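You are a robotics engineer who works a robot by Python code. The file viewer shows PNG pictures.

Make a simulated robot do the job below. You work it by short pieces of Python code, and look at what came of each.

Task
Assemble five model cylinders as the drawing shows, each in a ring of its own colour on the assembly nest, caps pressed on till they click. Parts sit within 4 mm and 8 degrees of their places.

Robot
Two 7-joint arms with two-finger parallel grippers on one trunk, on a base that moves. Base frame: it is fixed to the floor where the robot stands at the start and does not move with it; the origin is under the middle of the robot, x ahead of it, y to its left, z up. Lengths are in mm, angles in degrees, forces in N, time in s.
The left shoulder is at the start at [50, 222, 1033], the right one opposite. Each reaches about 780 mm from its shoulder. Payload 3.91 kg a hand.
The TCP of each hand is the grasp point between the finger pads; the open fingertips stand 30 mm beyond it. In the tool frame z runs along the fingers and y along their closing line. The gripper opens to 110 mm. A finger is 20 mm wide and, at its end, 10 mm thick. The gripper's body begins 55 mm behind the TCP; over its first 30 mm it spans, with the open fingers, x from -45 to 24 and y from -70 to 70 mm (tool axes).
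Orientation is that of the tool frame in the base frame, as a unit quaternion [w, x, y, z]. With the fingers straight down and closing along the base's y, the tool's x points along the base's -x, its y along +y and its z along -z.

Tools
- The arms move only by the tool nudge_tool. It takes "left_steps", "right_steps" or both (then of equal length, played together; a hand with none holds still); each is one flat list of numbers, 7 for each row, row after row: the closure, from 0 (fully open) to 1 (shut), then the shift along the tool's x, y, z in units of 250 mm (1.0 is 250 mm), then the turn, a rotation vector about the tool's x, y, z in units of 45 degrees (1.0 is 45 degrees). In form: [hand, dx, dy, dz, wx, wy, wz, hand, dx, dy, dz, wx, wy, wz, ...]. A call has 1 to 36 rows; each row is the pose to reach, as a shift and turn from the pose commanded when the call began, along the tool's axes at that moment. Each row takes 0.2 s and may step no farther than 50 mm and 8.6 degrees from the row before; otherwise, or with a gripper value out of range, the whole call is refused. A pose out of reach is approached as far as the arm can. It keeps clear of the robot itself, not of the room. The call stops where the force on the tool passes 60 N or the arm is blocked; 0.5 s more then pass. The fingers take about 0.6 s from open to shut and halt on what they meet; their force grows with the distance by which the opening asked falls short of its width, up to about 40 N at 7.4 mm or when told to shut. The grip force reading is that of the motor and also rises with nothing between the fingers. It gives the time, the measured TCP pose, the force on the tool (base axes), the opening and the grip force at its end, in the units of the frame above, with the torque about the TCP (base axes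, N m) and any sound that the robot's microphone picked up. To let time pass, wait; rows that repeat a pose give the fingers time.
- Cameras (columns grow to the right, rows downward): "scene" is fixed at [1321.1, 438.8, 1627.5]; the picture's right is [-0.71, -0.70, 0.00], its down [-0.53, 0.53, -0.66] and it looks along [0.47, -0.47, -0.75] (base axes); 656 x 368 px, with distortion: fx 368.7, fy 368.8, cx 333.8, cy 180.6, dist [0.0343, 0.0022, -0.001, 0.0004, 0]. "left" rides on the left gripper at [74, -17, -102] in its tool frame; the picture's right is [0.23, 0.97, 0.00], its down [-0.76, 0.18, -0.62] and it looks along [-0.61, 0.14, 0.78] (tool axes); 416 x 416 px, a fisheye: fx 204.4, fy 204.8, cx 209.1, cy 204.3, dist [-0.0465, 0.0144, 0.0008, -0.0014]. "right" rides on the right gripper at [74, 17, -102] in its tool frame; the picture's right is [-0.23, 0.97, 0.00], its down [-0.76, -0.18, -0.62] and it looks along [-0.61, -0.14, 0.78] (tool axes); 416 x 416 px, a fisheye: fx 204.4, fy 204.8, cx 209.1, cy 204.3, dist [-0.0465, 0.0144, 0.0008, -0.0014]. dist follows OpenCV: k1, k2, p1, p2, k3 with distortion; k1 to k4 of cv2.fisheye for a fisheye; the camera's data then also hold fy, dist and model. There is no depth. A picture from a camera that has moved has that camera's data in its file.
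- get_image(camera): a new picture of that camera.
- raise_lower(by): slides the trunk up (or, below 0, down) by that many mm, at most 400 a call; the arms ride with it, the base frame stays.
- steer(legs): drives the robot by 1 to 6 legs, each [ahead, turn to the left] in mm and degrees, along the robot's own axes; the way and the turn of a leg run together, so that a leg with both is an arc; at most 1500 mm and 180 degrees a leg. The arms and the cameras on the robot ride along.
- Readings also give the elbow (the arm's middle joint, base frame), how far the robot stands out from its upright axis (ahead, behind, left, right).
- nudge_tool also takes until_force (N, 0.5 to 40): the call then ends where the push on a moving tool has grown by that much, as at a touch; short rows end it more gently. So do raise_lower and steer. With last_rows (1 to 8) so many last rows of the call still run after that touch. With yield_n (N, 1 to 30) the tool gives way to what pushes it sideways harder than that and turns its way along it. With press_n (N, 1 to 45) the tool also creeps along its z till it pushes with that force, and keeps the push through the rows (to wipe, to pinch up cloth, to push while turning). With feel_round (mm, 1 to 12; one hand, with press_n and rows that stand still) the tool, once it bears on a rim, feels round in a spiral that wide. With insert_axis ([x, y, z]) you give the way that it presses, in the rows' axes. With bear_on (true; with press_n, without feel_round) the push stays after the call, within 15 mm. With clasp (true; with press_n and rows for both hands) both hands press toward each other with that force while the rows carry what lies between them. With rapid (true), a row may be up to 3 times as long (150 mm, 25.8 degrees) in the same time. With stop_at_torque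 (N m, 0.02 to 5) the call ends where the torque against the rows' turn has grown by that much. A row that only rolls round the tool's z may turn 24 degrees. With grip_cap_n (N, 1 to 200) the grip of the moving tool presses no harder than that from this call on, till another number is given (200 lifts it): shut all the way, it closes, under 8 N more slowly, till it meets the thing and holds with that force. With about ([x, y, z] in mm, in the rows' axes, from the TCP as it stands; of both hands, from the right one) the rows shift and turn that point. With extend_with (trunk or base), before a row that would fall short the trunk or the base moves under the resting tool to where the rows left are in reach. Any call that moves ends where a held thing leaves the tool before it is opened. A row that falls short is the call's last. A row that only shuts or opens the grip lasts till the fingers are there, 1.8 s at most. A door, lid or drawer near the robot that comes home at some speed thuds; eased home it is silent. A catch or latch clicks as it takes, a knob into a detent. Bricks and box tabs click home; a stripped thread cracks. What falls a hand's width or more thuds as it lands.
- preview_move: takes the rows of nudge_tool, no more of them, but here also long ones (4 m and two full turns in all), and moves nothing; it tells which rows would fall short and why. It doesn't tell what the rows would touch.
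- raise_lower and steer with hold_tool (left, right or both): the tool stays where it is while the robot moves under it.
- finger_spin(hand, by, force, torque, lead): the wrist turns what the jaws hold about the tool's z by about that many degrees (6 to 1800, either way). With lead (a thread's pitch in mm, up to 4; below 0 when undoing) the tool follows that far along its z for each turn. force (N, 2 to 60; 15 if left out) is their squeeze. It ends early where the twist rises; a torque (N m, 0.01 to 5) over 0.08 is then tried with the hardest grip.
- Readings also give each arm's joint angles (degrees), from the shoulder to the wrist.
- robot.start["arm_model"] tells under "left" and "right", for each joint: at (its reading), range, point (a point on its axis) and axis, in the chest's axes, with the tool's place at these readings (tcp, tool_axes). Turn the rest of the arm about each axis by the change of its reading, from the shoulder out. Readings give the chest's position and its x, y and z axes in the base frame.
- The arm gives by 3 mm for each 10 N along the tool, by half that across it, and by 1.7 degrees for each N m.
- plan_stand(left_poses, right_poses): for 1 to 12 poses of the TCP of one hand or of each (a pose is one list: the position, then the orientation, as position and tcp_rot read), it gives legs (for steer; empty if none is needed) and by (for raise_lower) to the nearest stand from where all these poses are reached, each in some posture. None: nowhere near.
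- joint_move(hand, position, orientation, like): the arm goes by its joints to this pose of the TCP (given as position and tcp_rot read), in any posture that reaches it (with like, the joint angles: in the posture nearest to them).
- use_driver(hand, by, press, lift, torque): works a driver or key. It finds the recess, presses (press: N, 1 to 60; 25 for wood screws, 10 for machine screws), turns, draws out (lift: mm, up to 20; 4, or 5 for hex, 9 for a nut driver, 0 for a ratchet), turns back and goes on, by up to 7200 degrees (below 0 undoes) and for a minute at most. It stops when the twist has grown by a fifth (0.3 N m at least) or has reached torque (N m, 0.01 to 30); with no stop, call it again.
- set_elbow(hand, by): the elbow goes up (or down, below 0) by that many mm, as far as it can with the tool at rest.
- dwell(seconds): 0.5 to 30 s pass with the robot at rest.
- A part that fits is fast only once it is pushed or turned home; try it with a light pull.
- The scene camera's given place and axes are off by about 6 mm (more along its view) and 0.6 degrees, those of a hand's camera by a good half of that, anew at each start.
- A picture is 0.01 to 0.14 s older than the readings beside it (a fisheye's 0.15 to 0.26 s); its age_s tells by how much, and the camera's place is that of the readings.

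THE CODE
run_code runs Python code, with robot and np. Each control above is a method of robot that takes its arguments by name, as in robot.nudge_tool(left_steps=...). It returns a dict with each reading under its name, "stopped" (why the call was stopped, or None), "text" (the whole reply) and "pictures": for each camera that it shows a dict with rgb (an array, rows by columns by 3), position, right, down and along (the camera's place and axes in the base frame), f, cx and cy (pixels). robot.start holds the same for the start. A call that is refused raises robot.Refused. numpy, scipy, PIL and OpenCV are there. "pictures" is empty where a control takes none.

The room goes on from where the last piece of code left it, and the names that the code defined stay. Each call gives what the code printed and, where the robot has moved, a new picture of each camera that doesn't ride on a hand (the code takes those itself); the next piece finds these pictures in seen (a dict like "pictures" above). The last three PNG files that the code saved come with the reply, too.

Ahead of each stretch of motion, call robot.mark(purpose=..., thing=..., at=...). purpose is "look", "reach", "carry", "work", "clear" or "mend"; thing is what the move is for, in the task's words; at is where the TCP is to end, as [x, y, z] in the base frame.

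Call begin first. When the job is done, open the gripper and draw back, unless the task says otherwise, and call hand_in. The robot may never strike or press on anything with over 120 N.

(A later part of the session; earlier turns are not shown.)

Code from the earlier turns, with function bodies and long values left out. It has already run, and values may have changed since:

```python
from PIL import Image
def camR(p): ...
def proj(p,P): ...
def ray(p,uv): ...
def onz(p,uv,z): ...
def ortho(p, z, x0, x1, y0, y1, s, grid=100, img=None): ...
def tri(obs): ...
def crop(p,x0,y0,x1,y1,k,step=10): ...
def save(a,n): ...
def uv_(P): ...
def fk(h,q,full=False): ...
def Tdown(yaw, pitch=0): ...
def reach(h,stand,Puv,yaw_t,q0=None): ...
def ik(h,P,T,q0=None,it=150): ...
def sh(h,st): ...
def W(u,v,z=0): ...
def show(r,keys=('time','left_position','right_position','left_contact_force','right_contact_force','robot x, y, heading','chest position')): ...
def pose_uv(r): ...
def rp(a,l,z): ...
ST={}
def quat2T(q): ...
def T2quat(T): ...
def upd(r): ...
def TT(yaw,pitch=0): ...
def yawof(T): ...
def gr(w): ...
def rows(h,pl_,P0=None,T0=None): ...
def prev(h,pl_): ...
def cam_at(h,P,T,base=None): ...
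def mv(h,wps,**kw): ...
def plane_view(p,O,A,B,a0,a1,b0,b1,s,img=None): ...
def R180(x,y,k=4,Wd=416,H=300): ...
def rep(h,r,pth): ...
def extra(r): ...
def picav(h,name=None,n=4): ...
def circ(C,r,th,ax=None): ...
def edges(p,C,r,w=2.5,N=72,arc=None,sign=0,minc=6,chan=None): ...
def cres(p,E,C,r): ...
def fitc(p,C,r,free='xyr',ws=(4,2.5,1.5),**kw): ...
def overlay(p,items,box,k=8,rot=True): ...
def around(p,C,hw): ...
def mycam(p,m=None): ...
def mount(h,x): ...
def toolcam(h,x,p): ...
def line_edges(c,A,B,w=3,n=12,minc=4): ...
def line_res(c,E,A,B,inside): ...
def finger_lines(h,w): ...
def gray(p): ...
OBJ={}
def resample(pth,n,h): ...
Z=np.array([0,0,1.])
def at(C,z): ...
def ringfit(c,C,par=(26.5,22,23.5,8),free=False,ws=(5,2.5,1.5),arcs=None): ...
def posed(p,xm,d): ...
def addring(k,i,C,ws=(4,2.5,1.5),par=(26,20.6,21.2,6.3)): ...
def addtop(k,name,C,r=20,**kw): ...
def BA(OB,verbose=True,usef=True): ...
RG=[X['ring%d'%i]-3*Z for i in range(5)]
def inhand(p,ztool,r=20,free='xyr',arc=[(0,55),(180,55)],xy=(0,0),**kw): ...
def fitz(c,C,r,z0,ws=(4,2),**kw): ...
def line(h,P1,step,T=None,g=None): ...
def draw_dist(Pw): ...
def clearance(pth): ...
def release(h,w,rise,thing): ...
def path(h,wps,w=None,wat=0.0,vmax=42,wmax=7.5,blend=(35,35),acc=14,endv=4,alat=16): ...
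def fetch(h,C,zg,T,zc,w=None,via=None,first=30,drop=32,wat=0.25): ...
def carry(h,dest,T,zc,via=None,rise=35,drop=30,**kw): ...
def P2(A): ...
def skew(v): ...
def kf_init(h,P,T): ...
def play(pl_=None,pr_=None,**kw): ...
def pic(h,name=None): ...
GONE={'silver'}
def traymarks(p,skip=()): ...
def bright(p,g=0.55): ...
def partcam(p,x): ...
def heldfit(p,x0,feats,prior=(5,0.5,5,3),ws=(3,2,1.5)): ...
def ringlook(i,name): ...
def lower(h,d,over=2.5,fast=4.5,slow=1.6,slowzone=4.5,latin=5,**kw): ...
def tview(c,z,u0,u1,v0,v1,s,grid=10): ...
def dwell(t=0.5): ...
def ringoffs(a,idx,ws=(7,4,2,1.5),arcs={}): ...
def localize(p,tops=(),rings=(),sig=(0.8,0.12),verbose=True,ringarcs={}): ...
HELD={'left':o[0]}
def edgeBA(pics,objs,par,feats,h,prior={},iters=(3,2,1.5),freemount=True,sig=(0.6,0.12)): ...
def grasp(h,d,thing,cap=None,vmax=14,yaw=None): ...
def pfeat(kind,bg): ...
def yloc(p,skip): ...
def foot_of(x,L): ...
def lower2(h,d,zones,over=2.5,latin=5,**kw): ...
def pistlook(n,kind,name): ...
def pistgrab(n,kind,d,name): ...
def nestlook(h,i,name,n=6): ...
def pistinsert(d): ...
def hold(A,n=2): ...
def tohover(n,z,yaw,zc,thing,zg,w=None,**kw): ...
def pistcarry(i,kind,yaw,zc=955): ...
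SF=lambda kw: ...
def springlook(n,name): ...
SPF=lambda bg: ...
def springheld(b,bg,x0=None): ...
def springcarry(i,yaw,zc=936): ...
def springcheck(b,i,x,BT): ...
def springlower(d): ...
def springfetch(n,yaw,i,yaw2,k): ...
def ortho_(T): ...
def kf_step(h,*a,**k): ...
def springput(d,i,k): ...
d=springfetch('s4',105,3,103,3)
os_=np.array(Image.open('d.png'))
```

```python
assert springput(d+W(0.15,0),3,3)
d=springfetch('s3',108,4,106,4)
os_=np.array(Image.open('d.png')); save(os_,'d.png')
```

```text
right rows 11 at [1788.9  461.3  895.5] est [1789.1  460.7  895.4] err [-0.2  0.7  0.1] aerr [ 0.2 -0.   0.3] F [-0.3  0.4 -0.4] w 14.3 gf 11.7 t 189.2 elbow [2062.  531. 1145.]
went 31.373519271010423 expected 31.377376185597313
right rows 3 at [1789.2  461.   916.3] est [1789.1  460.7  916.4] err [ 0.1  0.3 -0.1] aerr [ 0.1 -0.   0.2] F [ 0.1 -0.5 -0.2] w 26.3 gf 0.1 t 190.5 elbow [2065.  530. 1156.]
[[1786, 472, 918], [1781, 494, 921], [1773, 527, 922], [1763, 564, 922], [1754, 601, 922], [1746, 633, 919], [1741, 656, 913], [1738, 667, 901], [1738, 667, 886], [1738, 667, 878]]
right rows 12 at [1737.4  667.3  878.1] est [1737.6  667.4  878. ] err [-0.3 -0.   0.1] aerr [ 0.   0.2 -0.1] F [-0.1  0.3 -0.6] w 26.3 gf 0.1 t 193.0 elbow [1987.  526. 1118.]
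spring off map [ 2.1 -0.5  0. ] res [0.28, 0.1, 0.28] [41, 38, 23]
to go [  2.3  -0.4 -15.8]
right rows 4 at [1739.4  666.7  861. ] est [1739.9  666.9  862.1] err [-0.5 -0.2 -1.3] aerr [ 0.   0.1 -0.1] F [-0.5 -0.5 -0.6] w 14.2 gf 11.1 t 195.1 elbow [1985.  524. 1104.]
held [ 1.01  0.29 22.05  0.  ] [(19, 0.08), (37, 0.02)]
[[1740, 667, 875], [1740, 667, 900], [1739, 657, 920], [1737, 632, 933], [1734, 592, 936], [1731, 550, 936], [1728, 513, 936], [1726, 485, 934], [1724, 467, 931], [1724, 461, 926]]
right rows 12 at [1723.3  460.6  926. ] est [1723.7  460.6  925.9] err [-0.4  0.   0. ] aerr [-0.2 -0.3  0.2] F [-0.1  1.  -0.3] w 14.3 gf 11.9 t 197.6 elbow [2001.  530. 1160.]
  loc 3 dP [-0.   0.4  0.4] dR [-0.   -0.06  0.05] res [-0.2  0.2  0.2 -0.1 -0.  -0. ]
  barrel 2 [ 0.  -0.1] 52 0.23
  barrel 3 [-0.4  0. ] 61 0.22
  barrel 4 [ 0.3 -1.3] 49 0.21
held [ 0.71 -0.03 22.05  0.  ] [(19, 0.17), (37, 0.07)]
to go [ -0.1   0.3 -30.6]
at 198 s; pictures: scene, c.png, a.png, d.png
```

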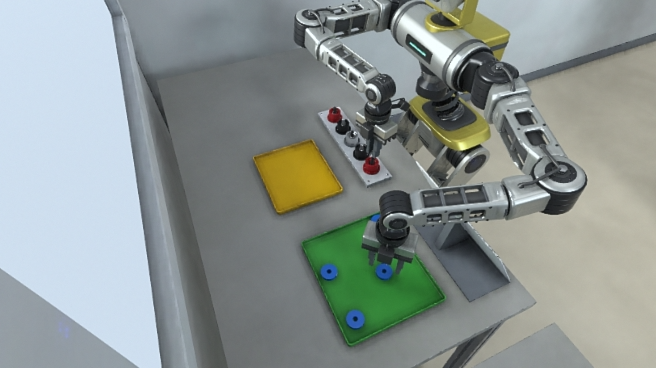

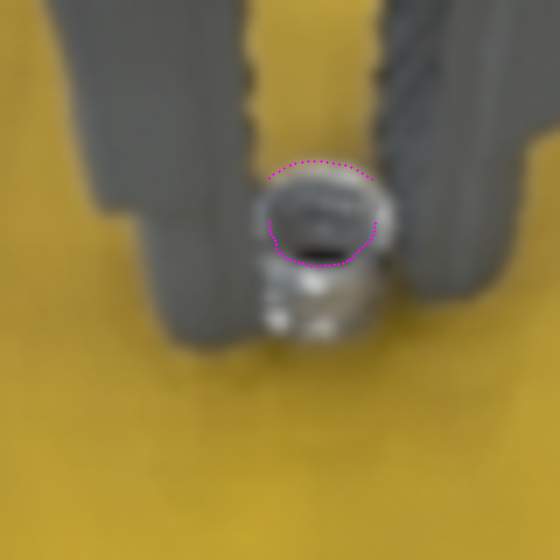

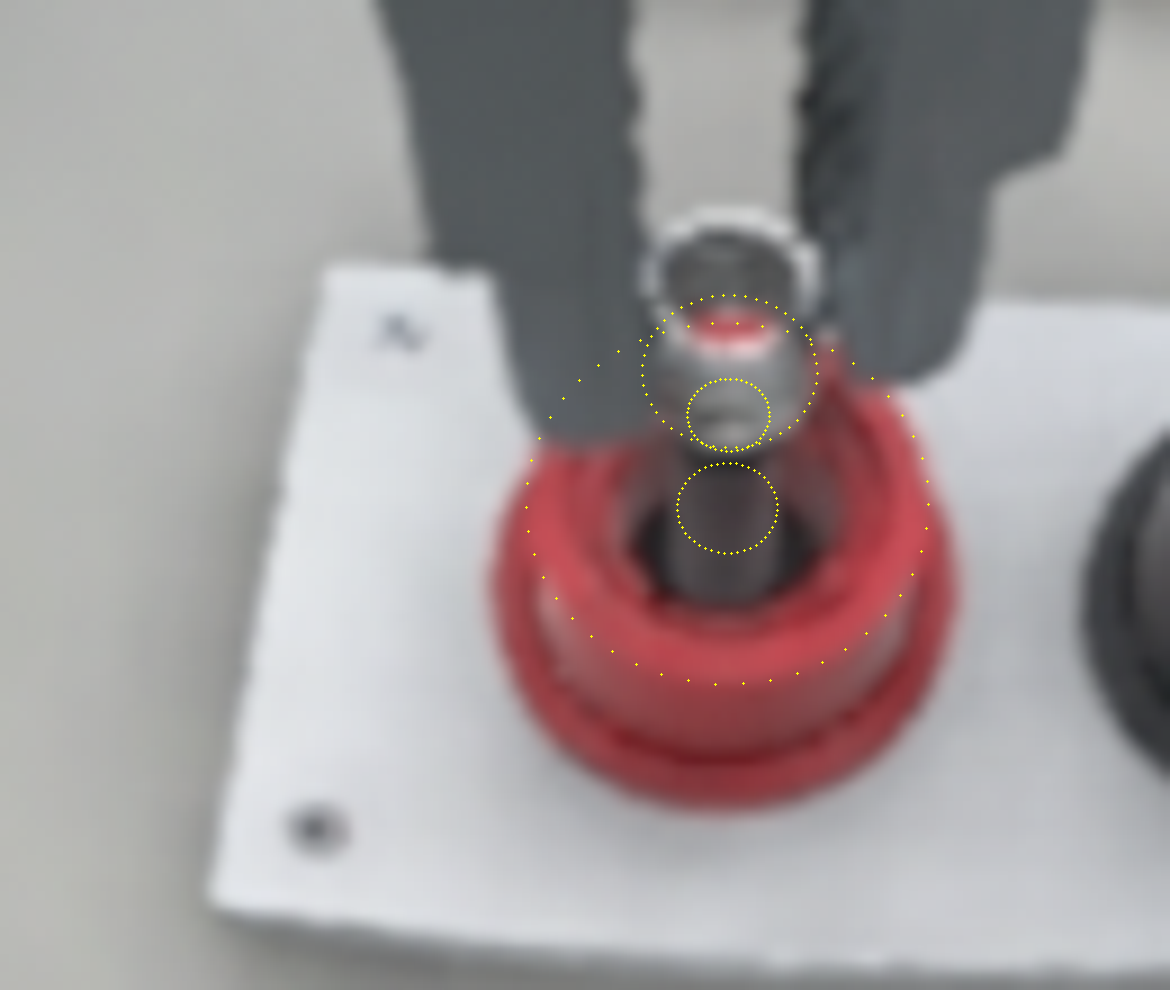

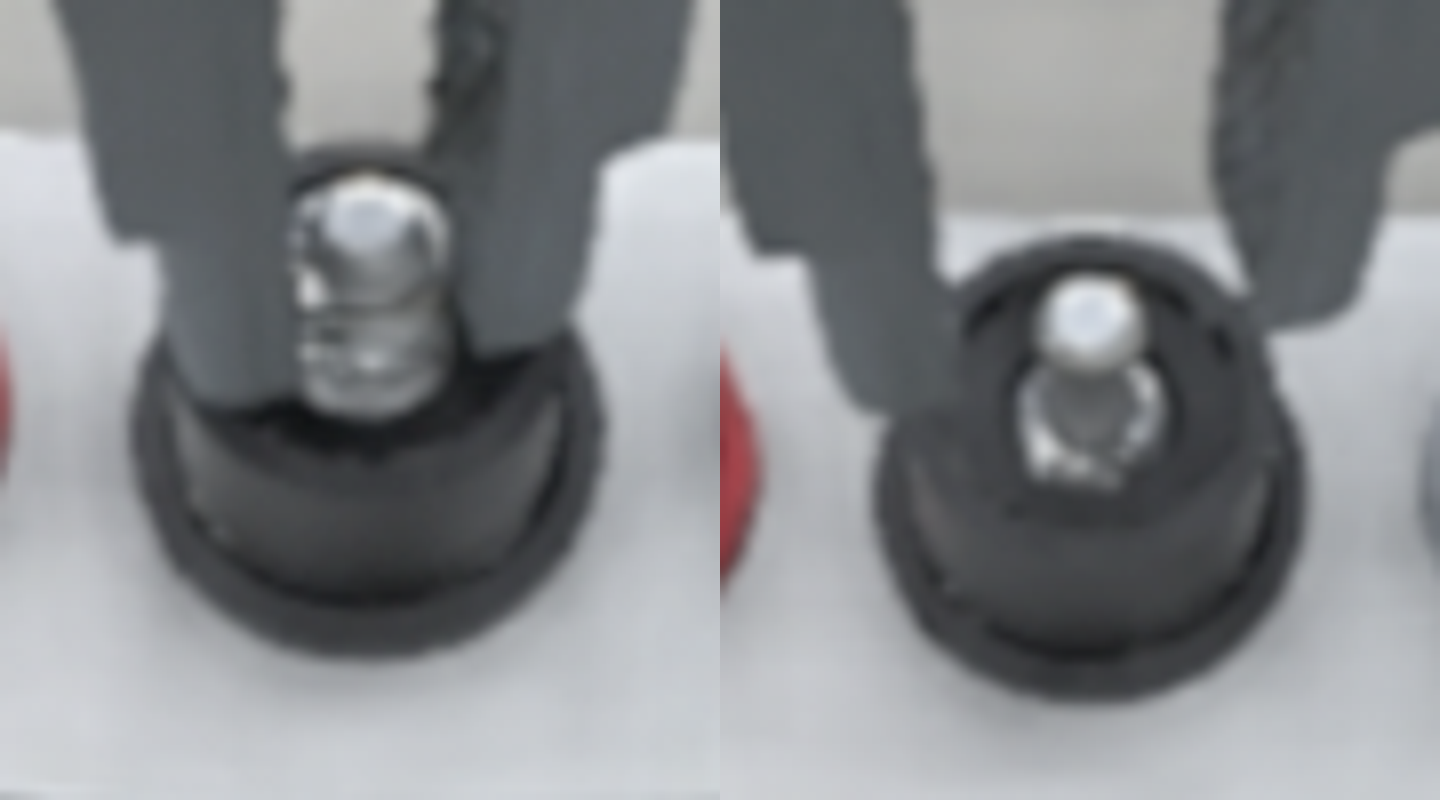

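```python
assert springput(d+W(-0.3,0),4,4)
ZC=835.9
def caplook(n,name):
    a=picav('left',name,n=4); c=mycam(a)
    C1,r1,E,e=fitc(c,OBJ[n],20,'xyr'); C3,r3_,E3,e3=fitc(c,C1,5.6,'xyr',ws=(2,1.5))
    zb=fitz(c,C1,r1,828,arc=(180,50),minc=2,ws=(2.5,1.5))
    print('cap off map',uv_(C1-OBJ[n])[0],'r',round(r1,2),len(E),round(e,2),'hole',uv_(C3-C1)[0],round(r3_,2),'flange foot',round(zb[0],1))
    save(overlay(c,[E,E3,zb[3]],(130,70,300,220),7),'b.png'); return a,C1
a,C1=caplook('cap2','c2a'); print(uv_(a['P']))
```

```text
right rows 11 at [1723.4  461.4  895.3] est [1723.3  460.9  895.3] err [ 0.1  0.5 -0.1] aerr [-0.2 -0.2  0.2] F [-0.1  0.5 -1.1] w 14.3 gf 11.6 t 200.1 elbow [2000.  528. 1141.]
went 30.58202460647351 expected 30.566882442668543
right rows 3 at [1723.8  460.   916.5] est [1723.4  460.8  916.4] err [ 0.5 -1.   0.2] aerr [-0.2 -0.2  0.2] F [ 0.2 -0.5 -0.4] w 26.3 gf 0.0 t 201.4 elbow [1997.  532. 1153.]
cap off map [-1.3 -0.3  0. ] r 19.83 72 0.09 hole [ 0.1 -0.1  0. ] 5.29 flange foot 828.8
[[1412.1  597.4  886.8]]
at 201 s; pictures: scene, d.png, b.png
```

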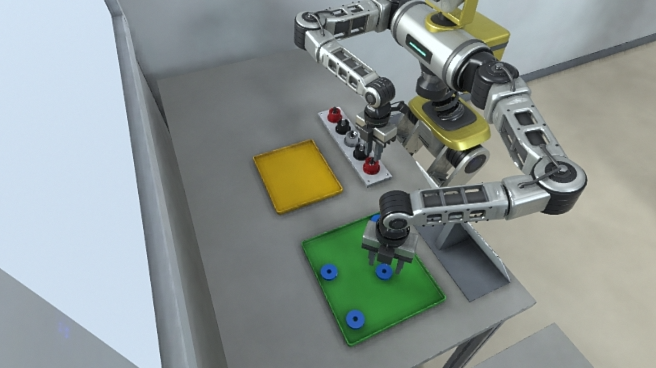

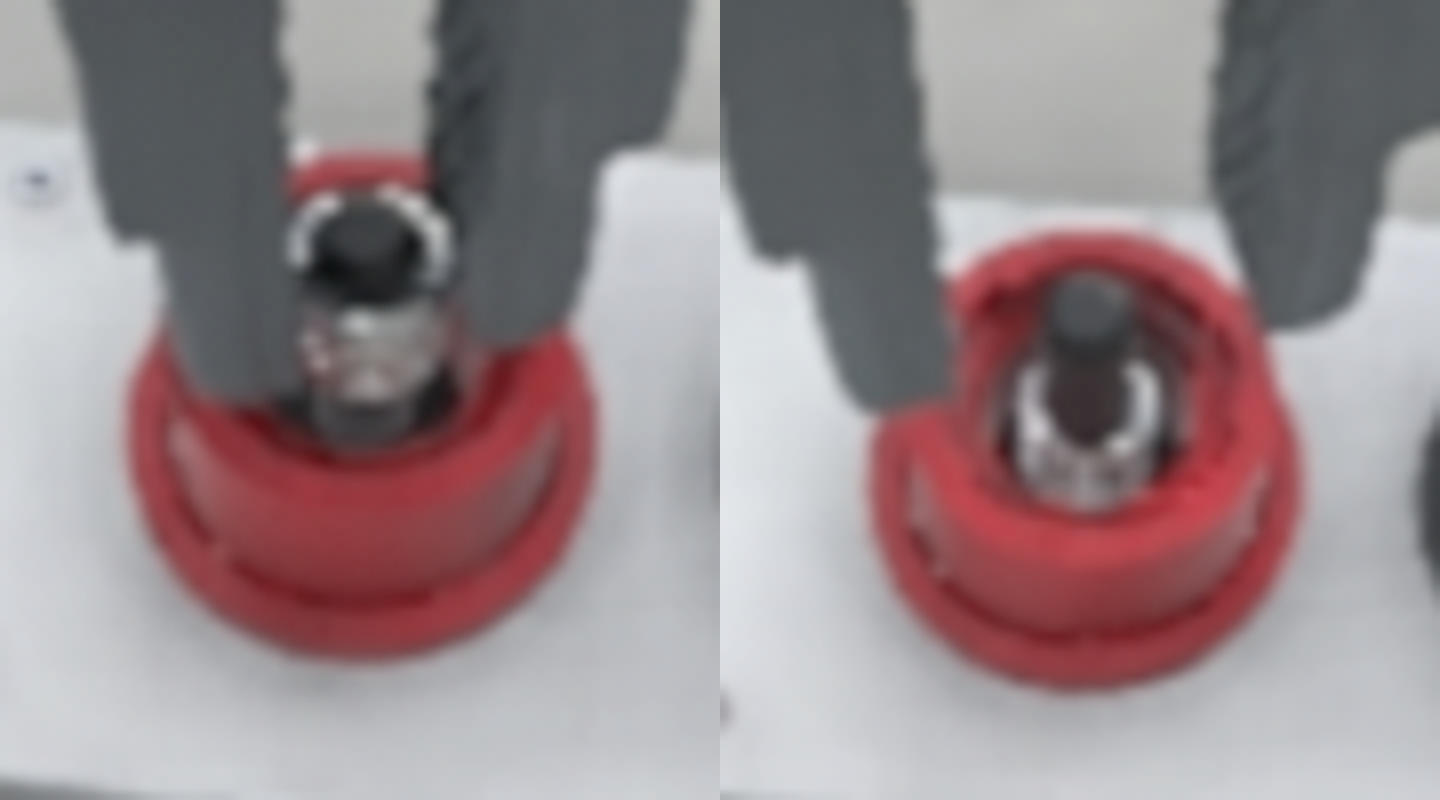

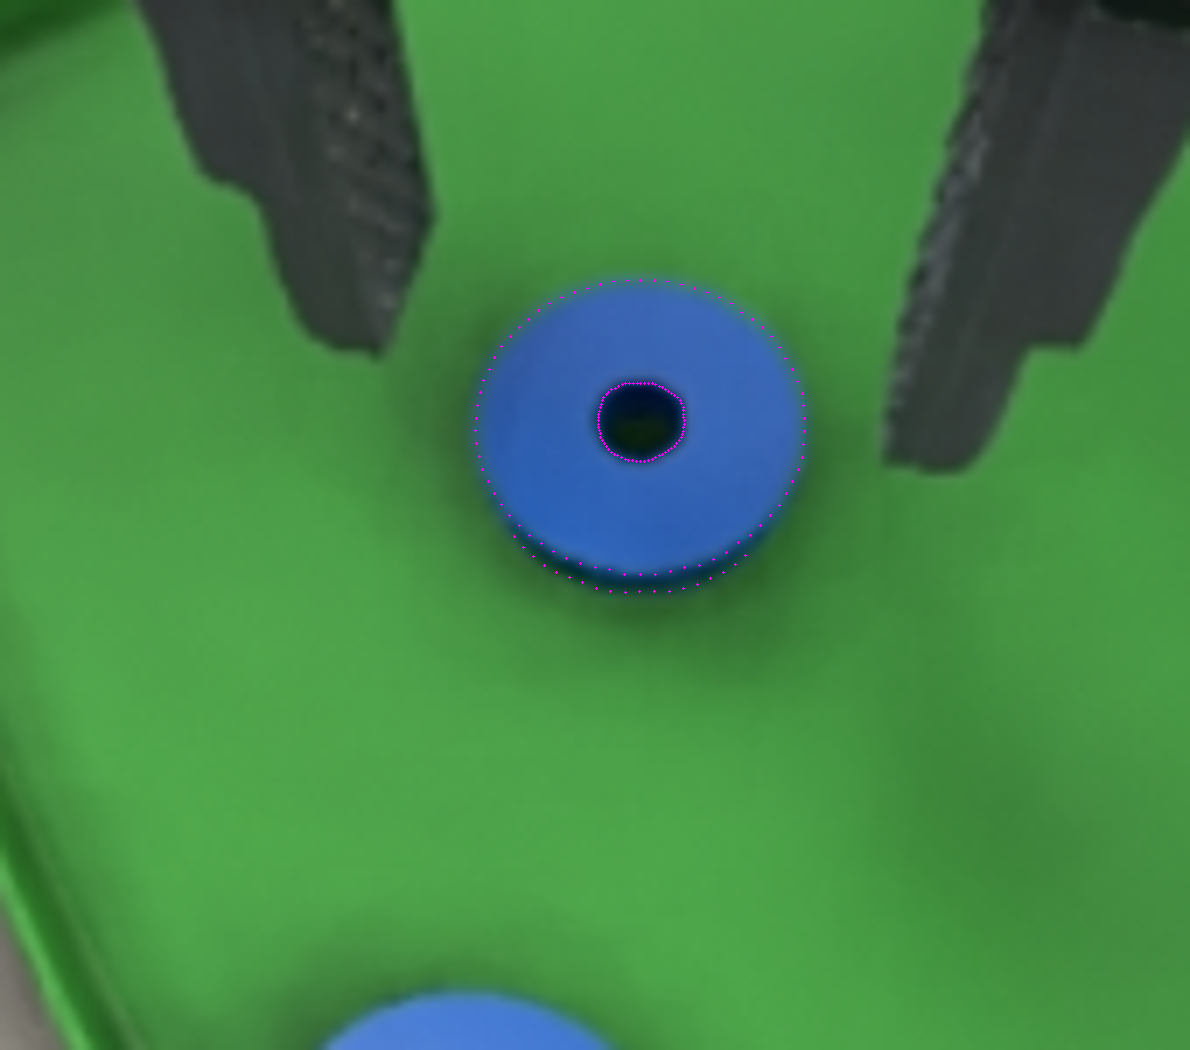

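```python
ZG=859.3
def cappath(d,vmax=14):
    P,T=ST['left']['P'],ST['left']['T']; lat=np.array([d[0],d[1],0])
    return path('left',[(P+lat+0.3*d[2]*Z,T),(P+d,T)],vmax=vmax,blend=(5,6))
def capheld(a,zt=None,xy=(0,0)):
    zt=a['P'][2]-ZC if zt is None else zt; c=mycam(a); C=a['P']+a['T']@np.array([xy[0],xy[1],zt])
    C1,r1,E,e=fitc(c,C,19.85,'xyr',arc=[(0,65),(180,65)]); C3,r3_,E3,e3=fitc(c,C1,5.5,'xyr',ws=(2,1.5))
    o=a['T'].T@(C1-a['P']); print('cap in hand',o,'r',round(r1,2),len(E),round(e,2),'hole',(a['T'].T@(C3-a['P']))[:2],round(r3_,2)); return o,[E,E3]
d=at(C1,ZG)-a['P']; A=cappath(d)
P=ST['right']['P']; B=path('right',[(P+W(20,0,45),None),(W(2160,520,1010),TT(95))],blend=(40,120),w=110,wat=0.6)
A=resample(A,len(B),'left'); A+=[(A[-1][0],A[-1][1],1.0)]*3; B+=[B[-1]]*3
P2(B); play(A,B,preview=True)
robot.mark(purpose='reach',thing='cap',at=A[-1][0].round().tolist())
r=play(A,B,grip_cap_n=200)
a=picav('left','c2b'); o,Es=capheld(a); HELD['left']=o; GONE.add('cap2')
save(overlay(a,Es,(130,90,300,230),7),'b.png')
```

```text
[[1729, 461, 928], [1748, 462, 946], [1784, 467, 961], [1824, 472, 970], [1865, 478, 976], [1906, 484, 980], [1946, 490, 985], [1987, 496, 990], [2028, 501, 995], [2069, 507, 999], [2106, 512, 1004], [2133, 516, 1007], [2151, 519, 1009], [2160, 520, 1010], [2160, 520, 1010], [2160, 520, 1010], [2160, 520, 1010]]
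every row is in reach
left rows 17 at [1412.   597.4  860.3] est [1411.8  597.3  859.5] err [0.3 0.3 1.3] aerr [-0.1  0.  -0.1] F [-0.4  0.   0. ] w 38.8 gf 40.3 t 205.5 elbow [1311.  334. 1115.]
right rows 17 at [2160.8  519.8 1010.7] est [2160.1  520.  1010.1] err [ 0.8 -0.2  0.7] aerr [-0.1  0.2  0.1] F [-0.5 -0.4 -1. ] w 110.3 gf 0.0 t 205.5 elbow [2328.  289. 1146.]
cap in hand [ 0.05 -0.2  23.98] r 19.75 54 0.16 hole [ 0.01 -0.22] 5.32
at 206 s; pictures: scene, b.png
```

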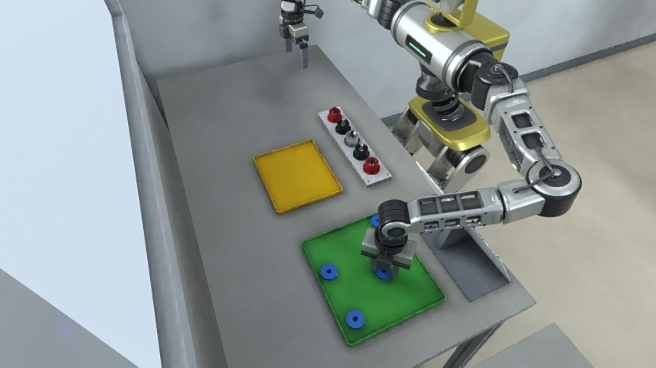

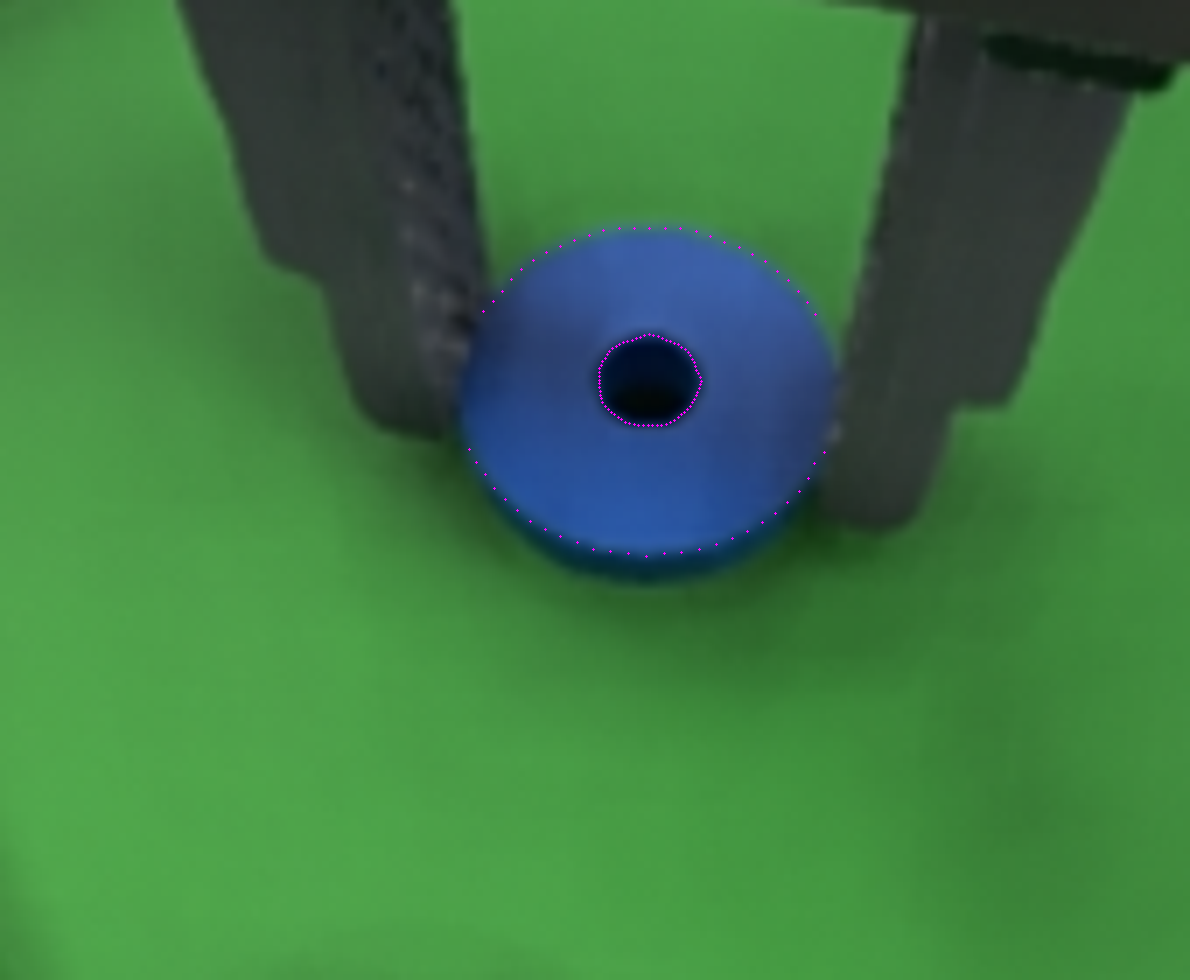

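```python
BOFF={0:W(-0.2,-0.7),1:W(-0.5,-0.8),2:W(0.2,0),3:W(0,0),4:W(0.6,-1.0)}
def capcarry(i,yaw,via=None,zc=935):
    o=HELD['left']; Th=TT(yaw)
    A=carry('left',at(RG[i]+BOFF[i]-Th@np.r_[o[:2],0],880.3+7+11.8+o[2]),Th,zc,via=via,rise=40,drop=14); cl=clearance(A); print(cl); assert cl.min()>15
    robot.mark(purpose='carry',thing='cap',at=at(A[-1][0],872.1+o[2]).round().tolist())
    return play(hold(A))
CAPPED=set()
def capcheck(i,name):
    a=picav('left',name,n=4); near=[j for j in range(5) if abs(j-i)<=2]
    localize(a,rings=near,ringarcs={j:[1] for j in near},sig=(0.7,0.12)); c=mycam(a); Es=[]; out={}
    for j in near:
        if j in CAPPED and j!=i:
            C1,r1,E,e=fitc(c,at(RG[j]+BOFF[j],872.1),19.85,'xy',ws=(3,2,1.5)); print('  cap',j,uv_(C1-RG[j])[0][:2],len(E),round(e,2))
        else:
            C1,r1,E,e=fitc(c,at(RG[j]+BOFF[j],863.8),19.8,'xy',minc=1.2,ws=(2.5,2,1.5),**(dict(arc=(180,75)) if j==i else {})); print('  barrel',j,uv_(C1-RG[j])[0][:2],len(E),round(e,2))
        out[j]=C1; Es.append(E)
    o,E2=capheld(a,HELD['left'][2],HELD['left'][:2])
    cap=a['P']+a['T']@(o+[0,0,10]); d=at(out[i],872.1-10)-cap; print('to go',uv_(d)[0],'by map',uv_(at(RG[i]+BOFF[i],862.1)-cap)[0])
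    save(overlay(bright(c,0.8),Es+E2,(110,80,320,220),7),'a.png'); return d,out
capcarry(2,100,via=[(W(1590,560,935),TT(125))])
d,BT=capcheck(2,'c2c')
```

```text
[ 80.  81.  82.  81.  74.  65.  65.  60.  54.  66.  90. 121. 152. 180. 202. 216. 222.]
left rows 19 at [1855.4  459.1  924.2] est [1855.5  460.4  923.4] err [-0.1 -1.5  1.1] aerr [ 0.   0.2 -0. ] F [0.2 0.4 0.1] w 38.8 gf 40.5 t 209.4 elbow [1577.  528. 1116.]
  loc 5 dP [-0.1 -0.2  0.7] dR [-0.    0.01 -0.04] res [-0.1  0.   0.1 -0.1 -0.   0.   0.1 -0.  -0.   0.1]
  barrel 0 [-0.3 -0.6] 67 0.16
  barrel 1 [-0.5 -1. ] 62 0.18
  barrel 2 [ 0.4 -0.1] 30 0.16
  barrel 3 [0.8 0.2] 55 0.18
  barrel 4 [ 1.4 -1.1] 63 0.16
cap in hand [ 0.13 -0.07 23.98] r 19.65 50 0.18 hole [ 0.15 -0.25] 5.42
to go [  0.6   1.2 -28.5] by map [  0.4   1.2 -28.5]
at 209 s; pictures: scene, a.png
```

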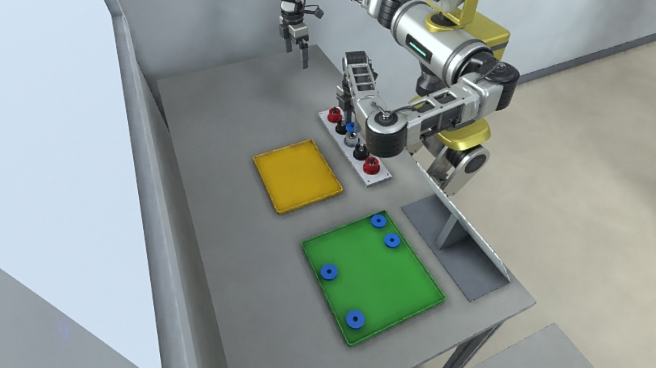

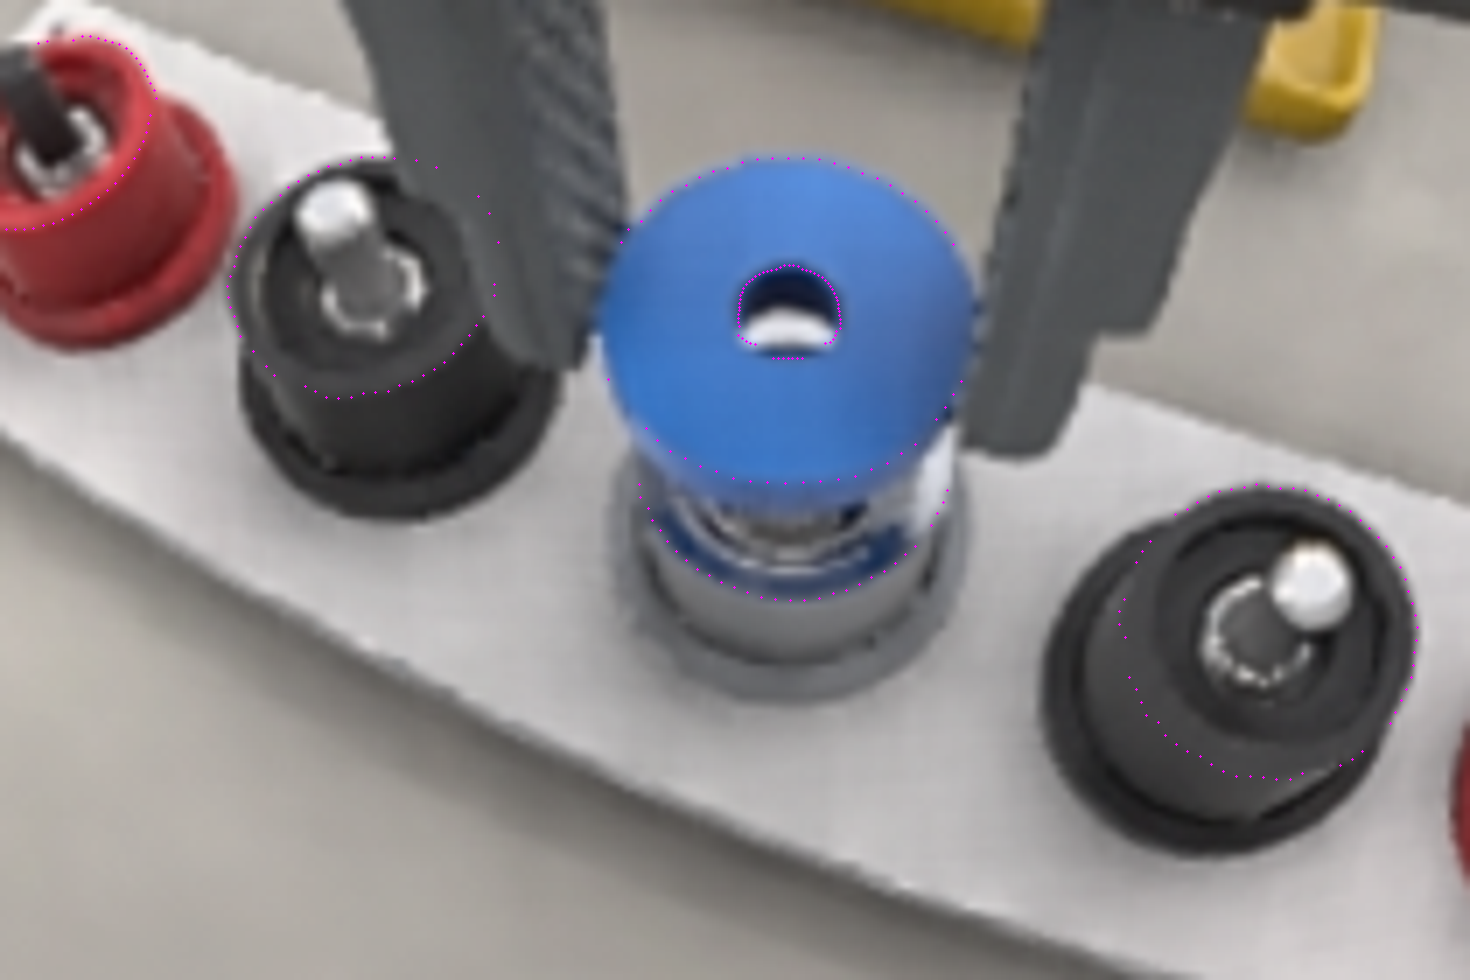

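```python
def caplower(d):
    dz=-d[2]; z0=ST['left']['P'][2]
    r=lower2('left',d,[(5,4),(12,2.4),(dz-6,4.5),(dz+1.5,1.5)],until_force=4,latin=4); went=z0-ST['left']['P'][2]; print('went',round(went,1),'seated at',round(dz,1),'cap top',round(ST['left']['Pm'][2]-HELD['left'][2],1))
    return went-dz
left_=caplower(d)
a=picav('left','c2d'); o,Es=capheld(a,HELD['left'][2],HELD['left'][:2]); save(overlay(bright(a,0.8),[],(150,100,270,220),8),'a.png')
```

```text
left rows 13 at [1856.1  460.1  911.7] est [1856.1  461.3  911.7] err [ 0.  -1.4 18.2] aerr [0.  0.2 0.1] F [-0.3  0.2  0.9] w 38.8 gf 39.9 t 211.2 elbow [1575.  528. 1110.]
["stopped in row 7 (left hand): the force on the tool changed by as much as was asked; the commanded pose now lies on the row's line, as far along as the tool got"]
went 11.7 seated at 28.5 cap top 887.7
cap in hand [ 0.11 -0.14 23.98] r 19.65 52 0.18 hole [ 0.08 -0.23] 5.33
at 211 s; pictures: scene, a.png
```

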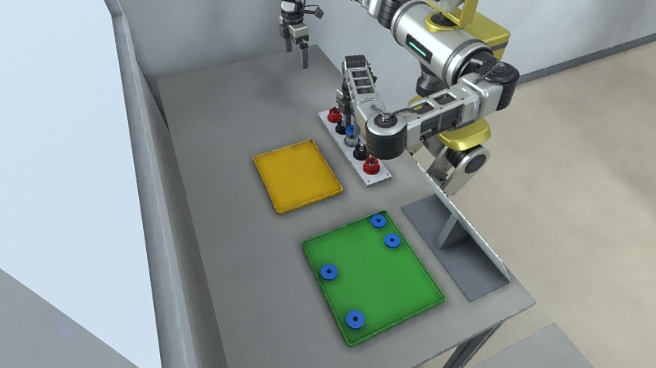

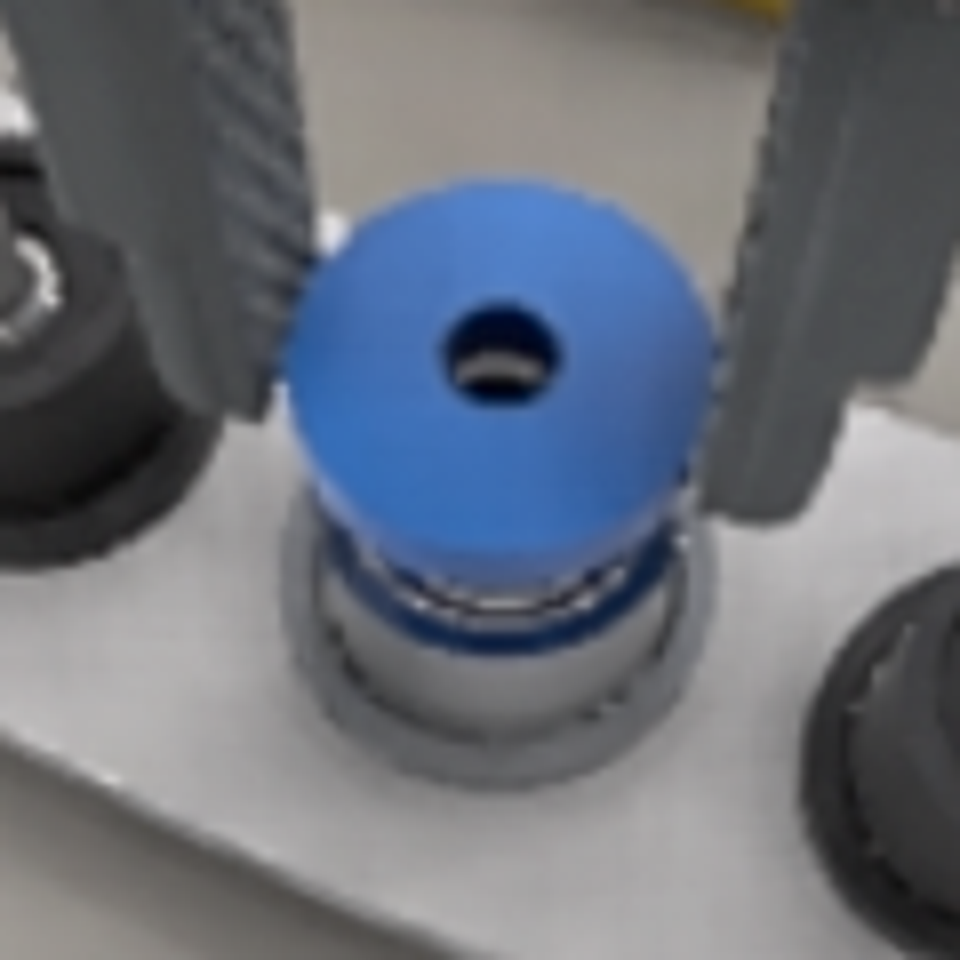

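```python
r=dwell(); print(r['left_mean force'],r['left_torque'],uv_(ST['left']['Pm']))
a=picav('left','c2e',n=6); near=[0,1,2,3,4]; localize(a,rings=near,ringarcs={j:[1] for j in near},sig=(0.7,0.12)); c=mycam(a)
o,Es=capheld(a,HELD['left'][2],HELD['left'][:2]); capC=a['P']+a['T']@o
C1,r1,E,e=fitc(c,at(RG[2]+BOFF[2],863.8),19.8,'xy',minc=1.2,ws=(2.5,2,1.5),arc=(180,70)); print('barrel',uv_(C1-RG[2]),'cap',uv_(capC-RG[2]),capC[2])
save(np.hstack([overlay(bright(c,0.5),[],(190,158,228,192),20),overlay(bright(c,0.5),[(at(C1,880.3),3.7),(at(C1,879),5),(capC-11.8*Z,5.6)],(190,158,228,192),20)]),'a.png')
b=picav('right',n=6); cb=mycam(b); print(proj(cb,at(RG[2],875))); save(overlay(bright(cb,0.7),[(at(C1,880.3),3.7),(capC,20)],around(cb,at(RG[2],870),40),10),'b.png')
# rod tops of the neighbours, seen from the side
for j in (1,3):
    Cb,_,_,_=fitc(c,at(RG[j]+BOFF[j],863.8),19.8,'xy',minc=1.2,ws=(2.5,2,1.5))
    Ct,rt,E,e=fitc(c,at(Cb,880.3),4.3,'xyr',sign=-1,ws=(3,2)); print(j,'rod top off barrel',uv_(Ct-at(Cb,880.3)),rt,e)
```

```text
[-0.31, 0.18, 0.0] [0.04, 0.0, -0.03] [[1856.3  460.1  911.8]]
  loc 5 dP [-0.5  0.   1.5] dR [ 0.01  0.03 -0.04] res [-0.1  0.1  0.2 -0.2 -0.1  0.   0.1  0.1 -0.   0. ]
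cap in hand [ 0.14 -0.09 23.98] r 19.66 51 0.2 hole [ 0.09 -0.22] 5.34
barrel [[ 0.3 -0.1 30. ]] cap [[ 0.2 -0.1 55.5]] 889.2908927055264
[[397.96  96.5 ]]
1 rod top off barrel [[-0.4 -0.7  0. ]] 4.752829017742962 0.1704082673528217
3 rod top off barrel [[ 0.7 -0.7  0. ]] 4.1865466063314525 0.2130906182163597
at 212 s; pictures: scene, a.png, b.png
```

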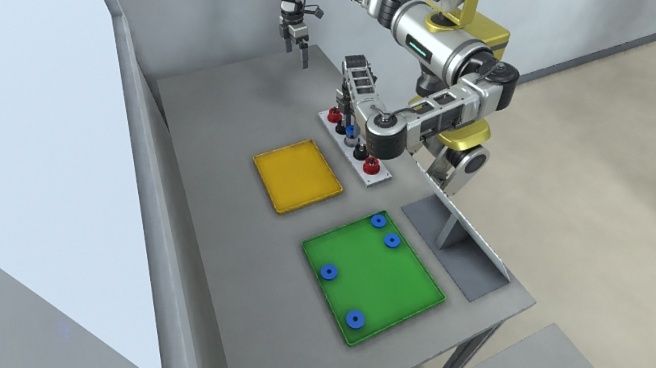

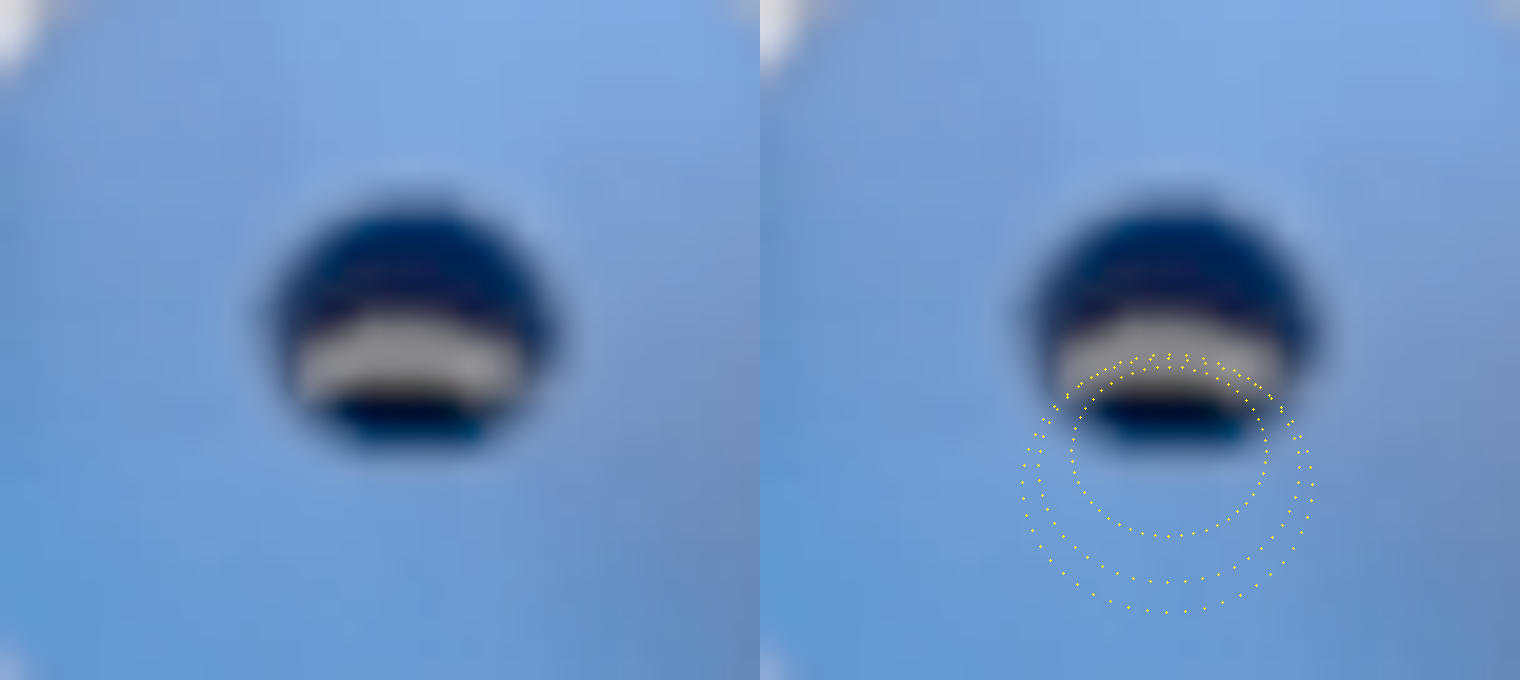

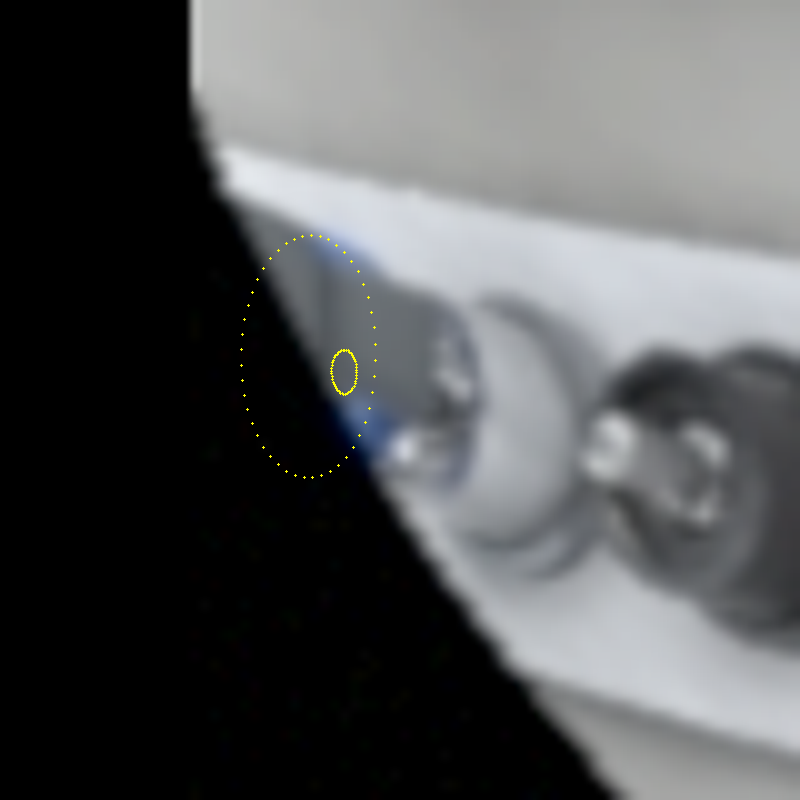

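```python
dz=capC[2]-872.1; z0=ST['left']['P'][2]
r=lower2('left',W(0,-0.3,-dz),[(5,1.7),(dz-5,3),(dz+2,1.5)],until_force=7,latin=1.5); went=z0-ST['left']['P'][2]; print('went',went,'seated at',dz,'cap top',capC[2]-went)
a=picav('left','c2f'); o,Es=capheld(a,HELD['left'][2],HELD['left'][:2]); save(overlay(bright(a,0.8),[],(150,100,270,220),8),'a.png')
```

```text
left rows 11 at [1856.2  458.8  896.2] est [1856.1  461.   892.6] err [ 0.1 -2.2  3.7] aerr [ 0.   0.2 -0. ] F [-1.1 -1.3  6.3] w 38.8 gf 39.4 t 214.1 elbow [1576.  529. 1100.]
['heard: snap']
went 19.121058186069263 seated at 17.19089270552638 cap top 870.1698345194571
cap in hand [ 0.11 -0.22 23.98] r 19.65 51 0.18 hole [ 0.24 -0.03] 5.23
at 214 s; pictures: scene, a.png
```

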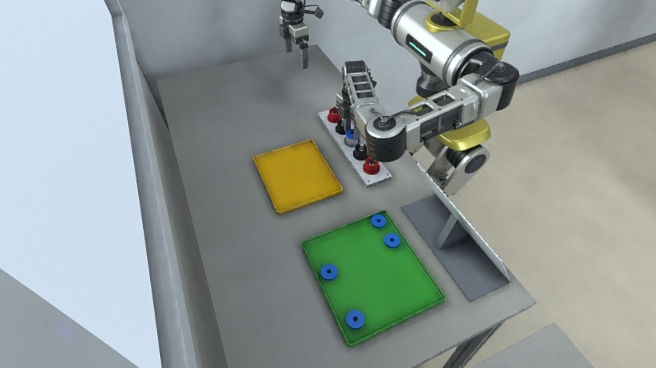

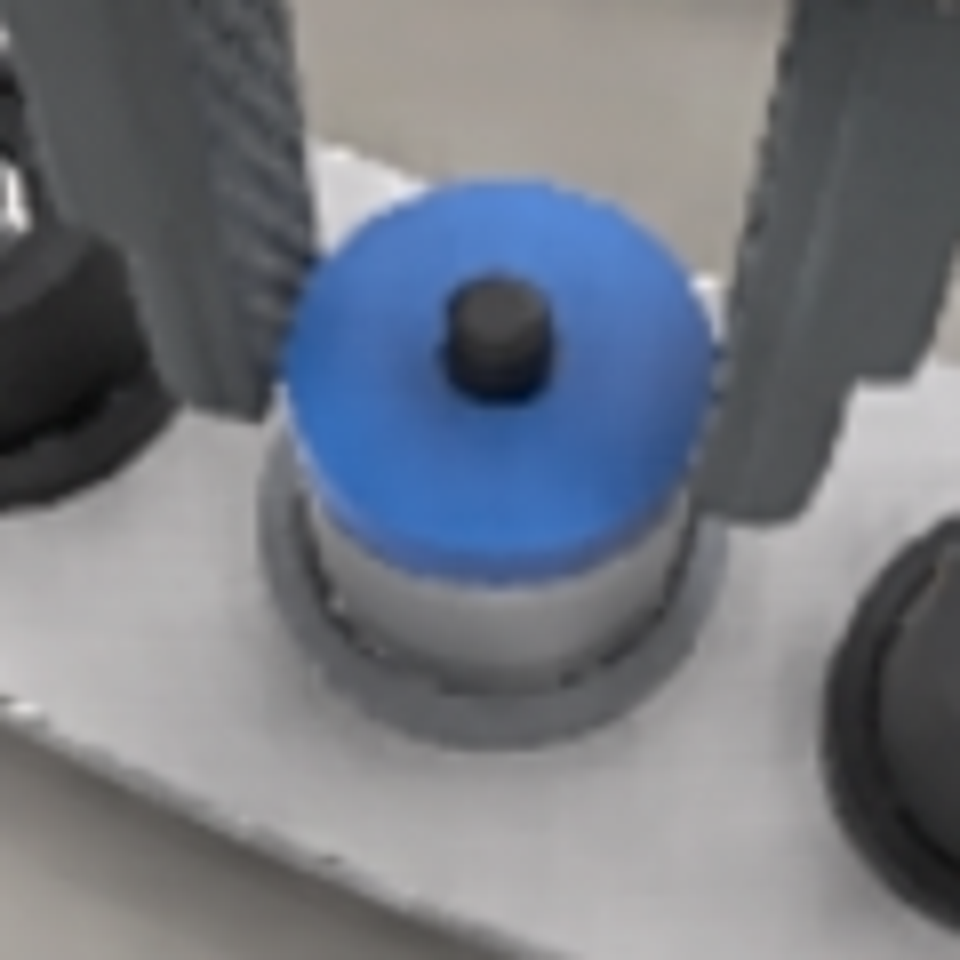

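```python
def pull(extra_press,up):
    P,T,g=ST['left']['P'],ST['left']['T'],ST['left']['g']
    zs=([-extra_press/2,-extra_press] if extra_press else [])+[up*0.3,up*0.7,up,up,up]
    robot.mark(purpose='work',thing='cap',at=(P+up*Z).round().tolist())
    return play([(P+z*Z,T,g) for z in zs])
a0=a; zc0=ST['left']['Pm'][2]
r=pull(2.5,6); print('rose',ST['left']['Pm'][2]-zc0, r.get('left_mean force'))
a=picav('left','c2g'); capheld(a,HELD['left'][2],HELD['left'][:2])
save(np.hstack([overlay(bright(q_,0.8),[],(165,110,255,210),9) for q_ in (a0,a)]),'a.png')
```

```text
left rows 7 at [1855.   460.1  900.2] est [1855.9  460.8  899.4] err [-1.  -0.8  1.6] aerr [0.  0.2 0.2] F [-0.   0.4 -1.1] w 38.8 gf 39.7 t 215.6 elbow [1575.  530. 1103.]
rose 4.0 [-0.01, 0.11, -1.25]
cap in hand [ 0.18 -0.21 23.98] r 19.66 51 0.22 hole [ 0.14 -0.09] 5.29
at 216 s; pictures: scene, a.png
```

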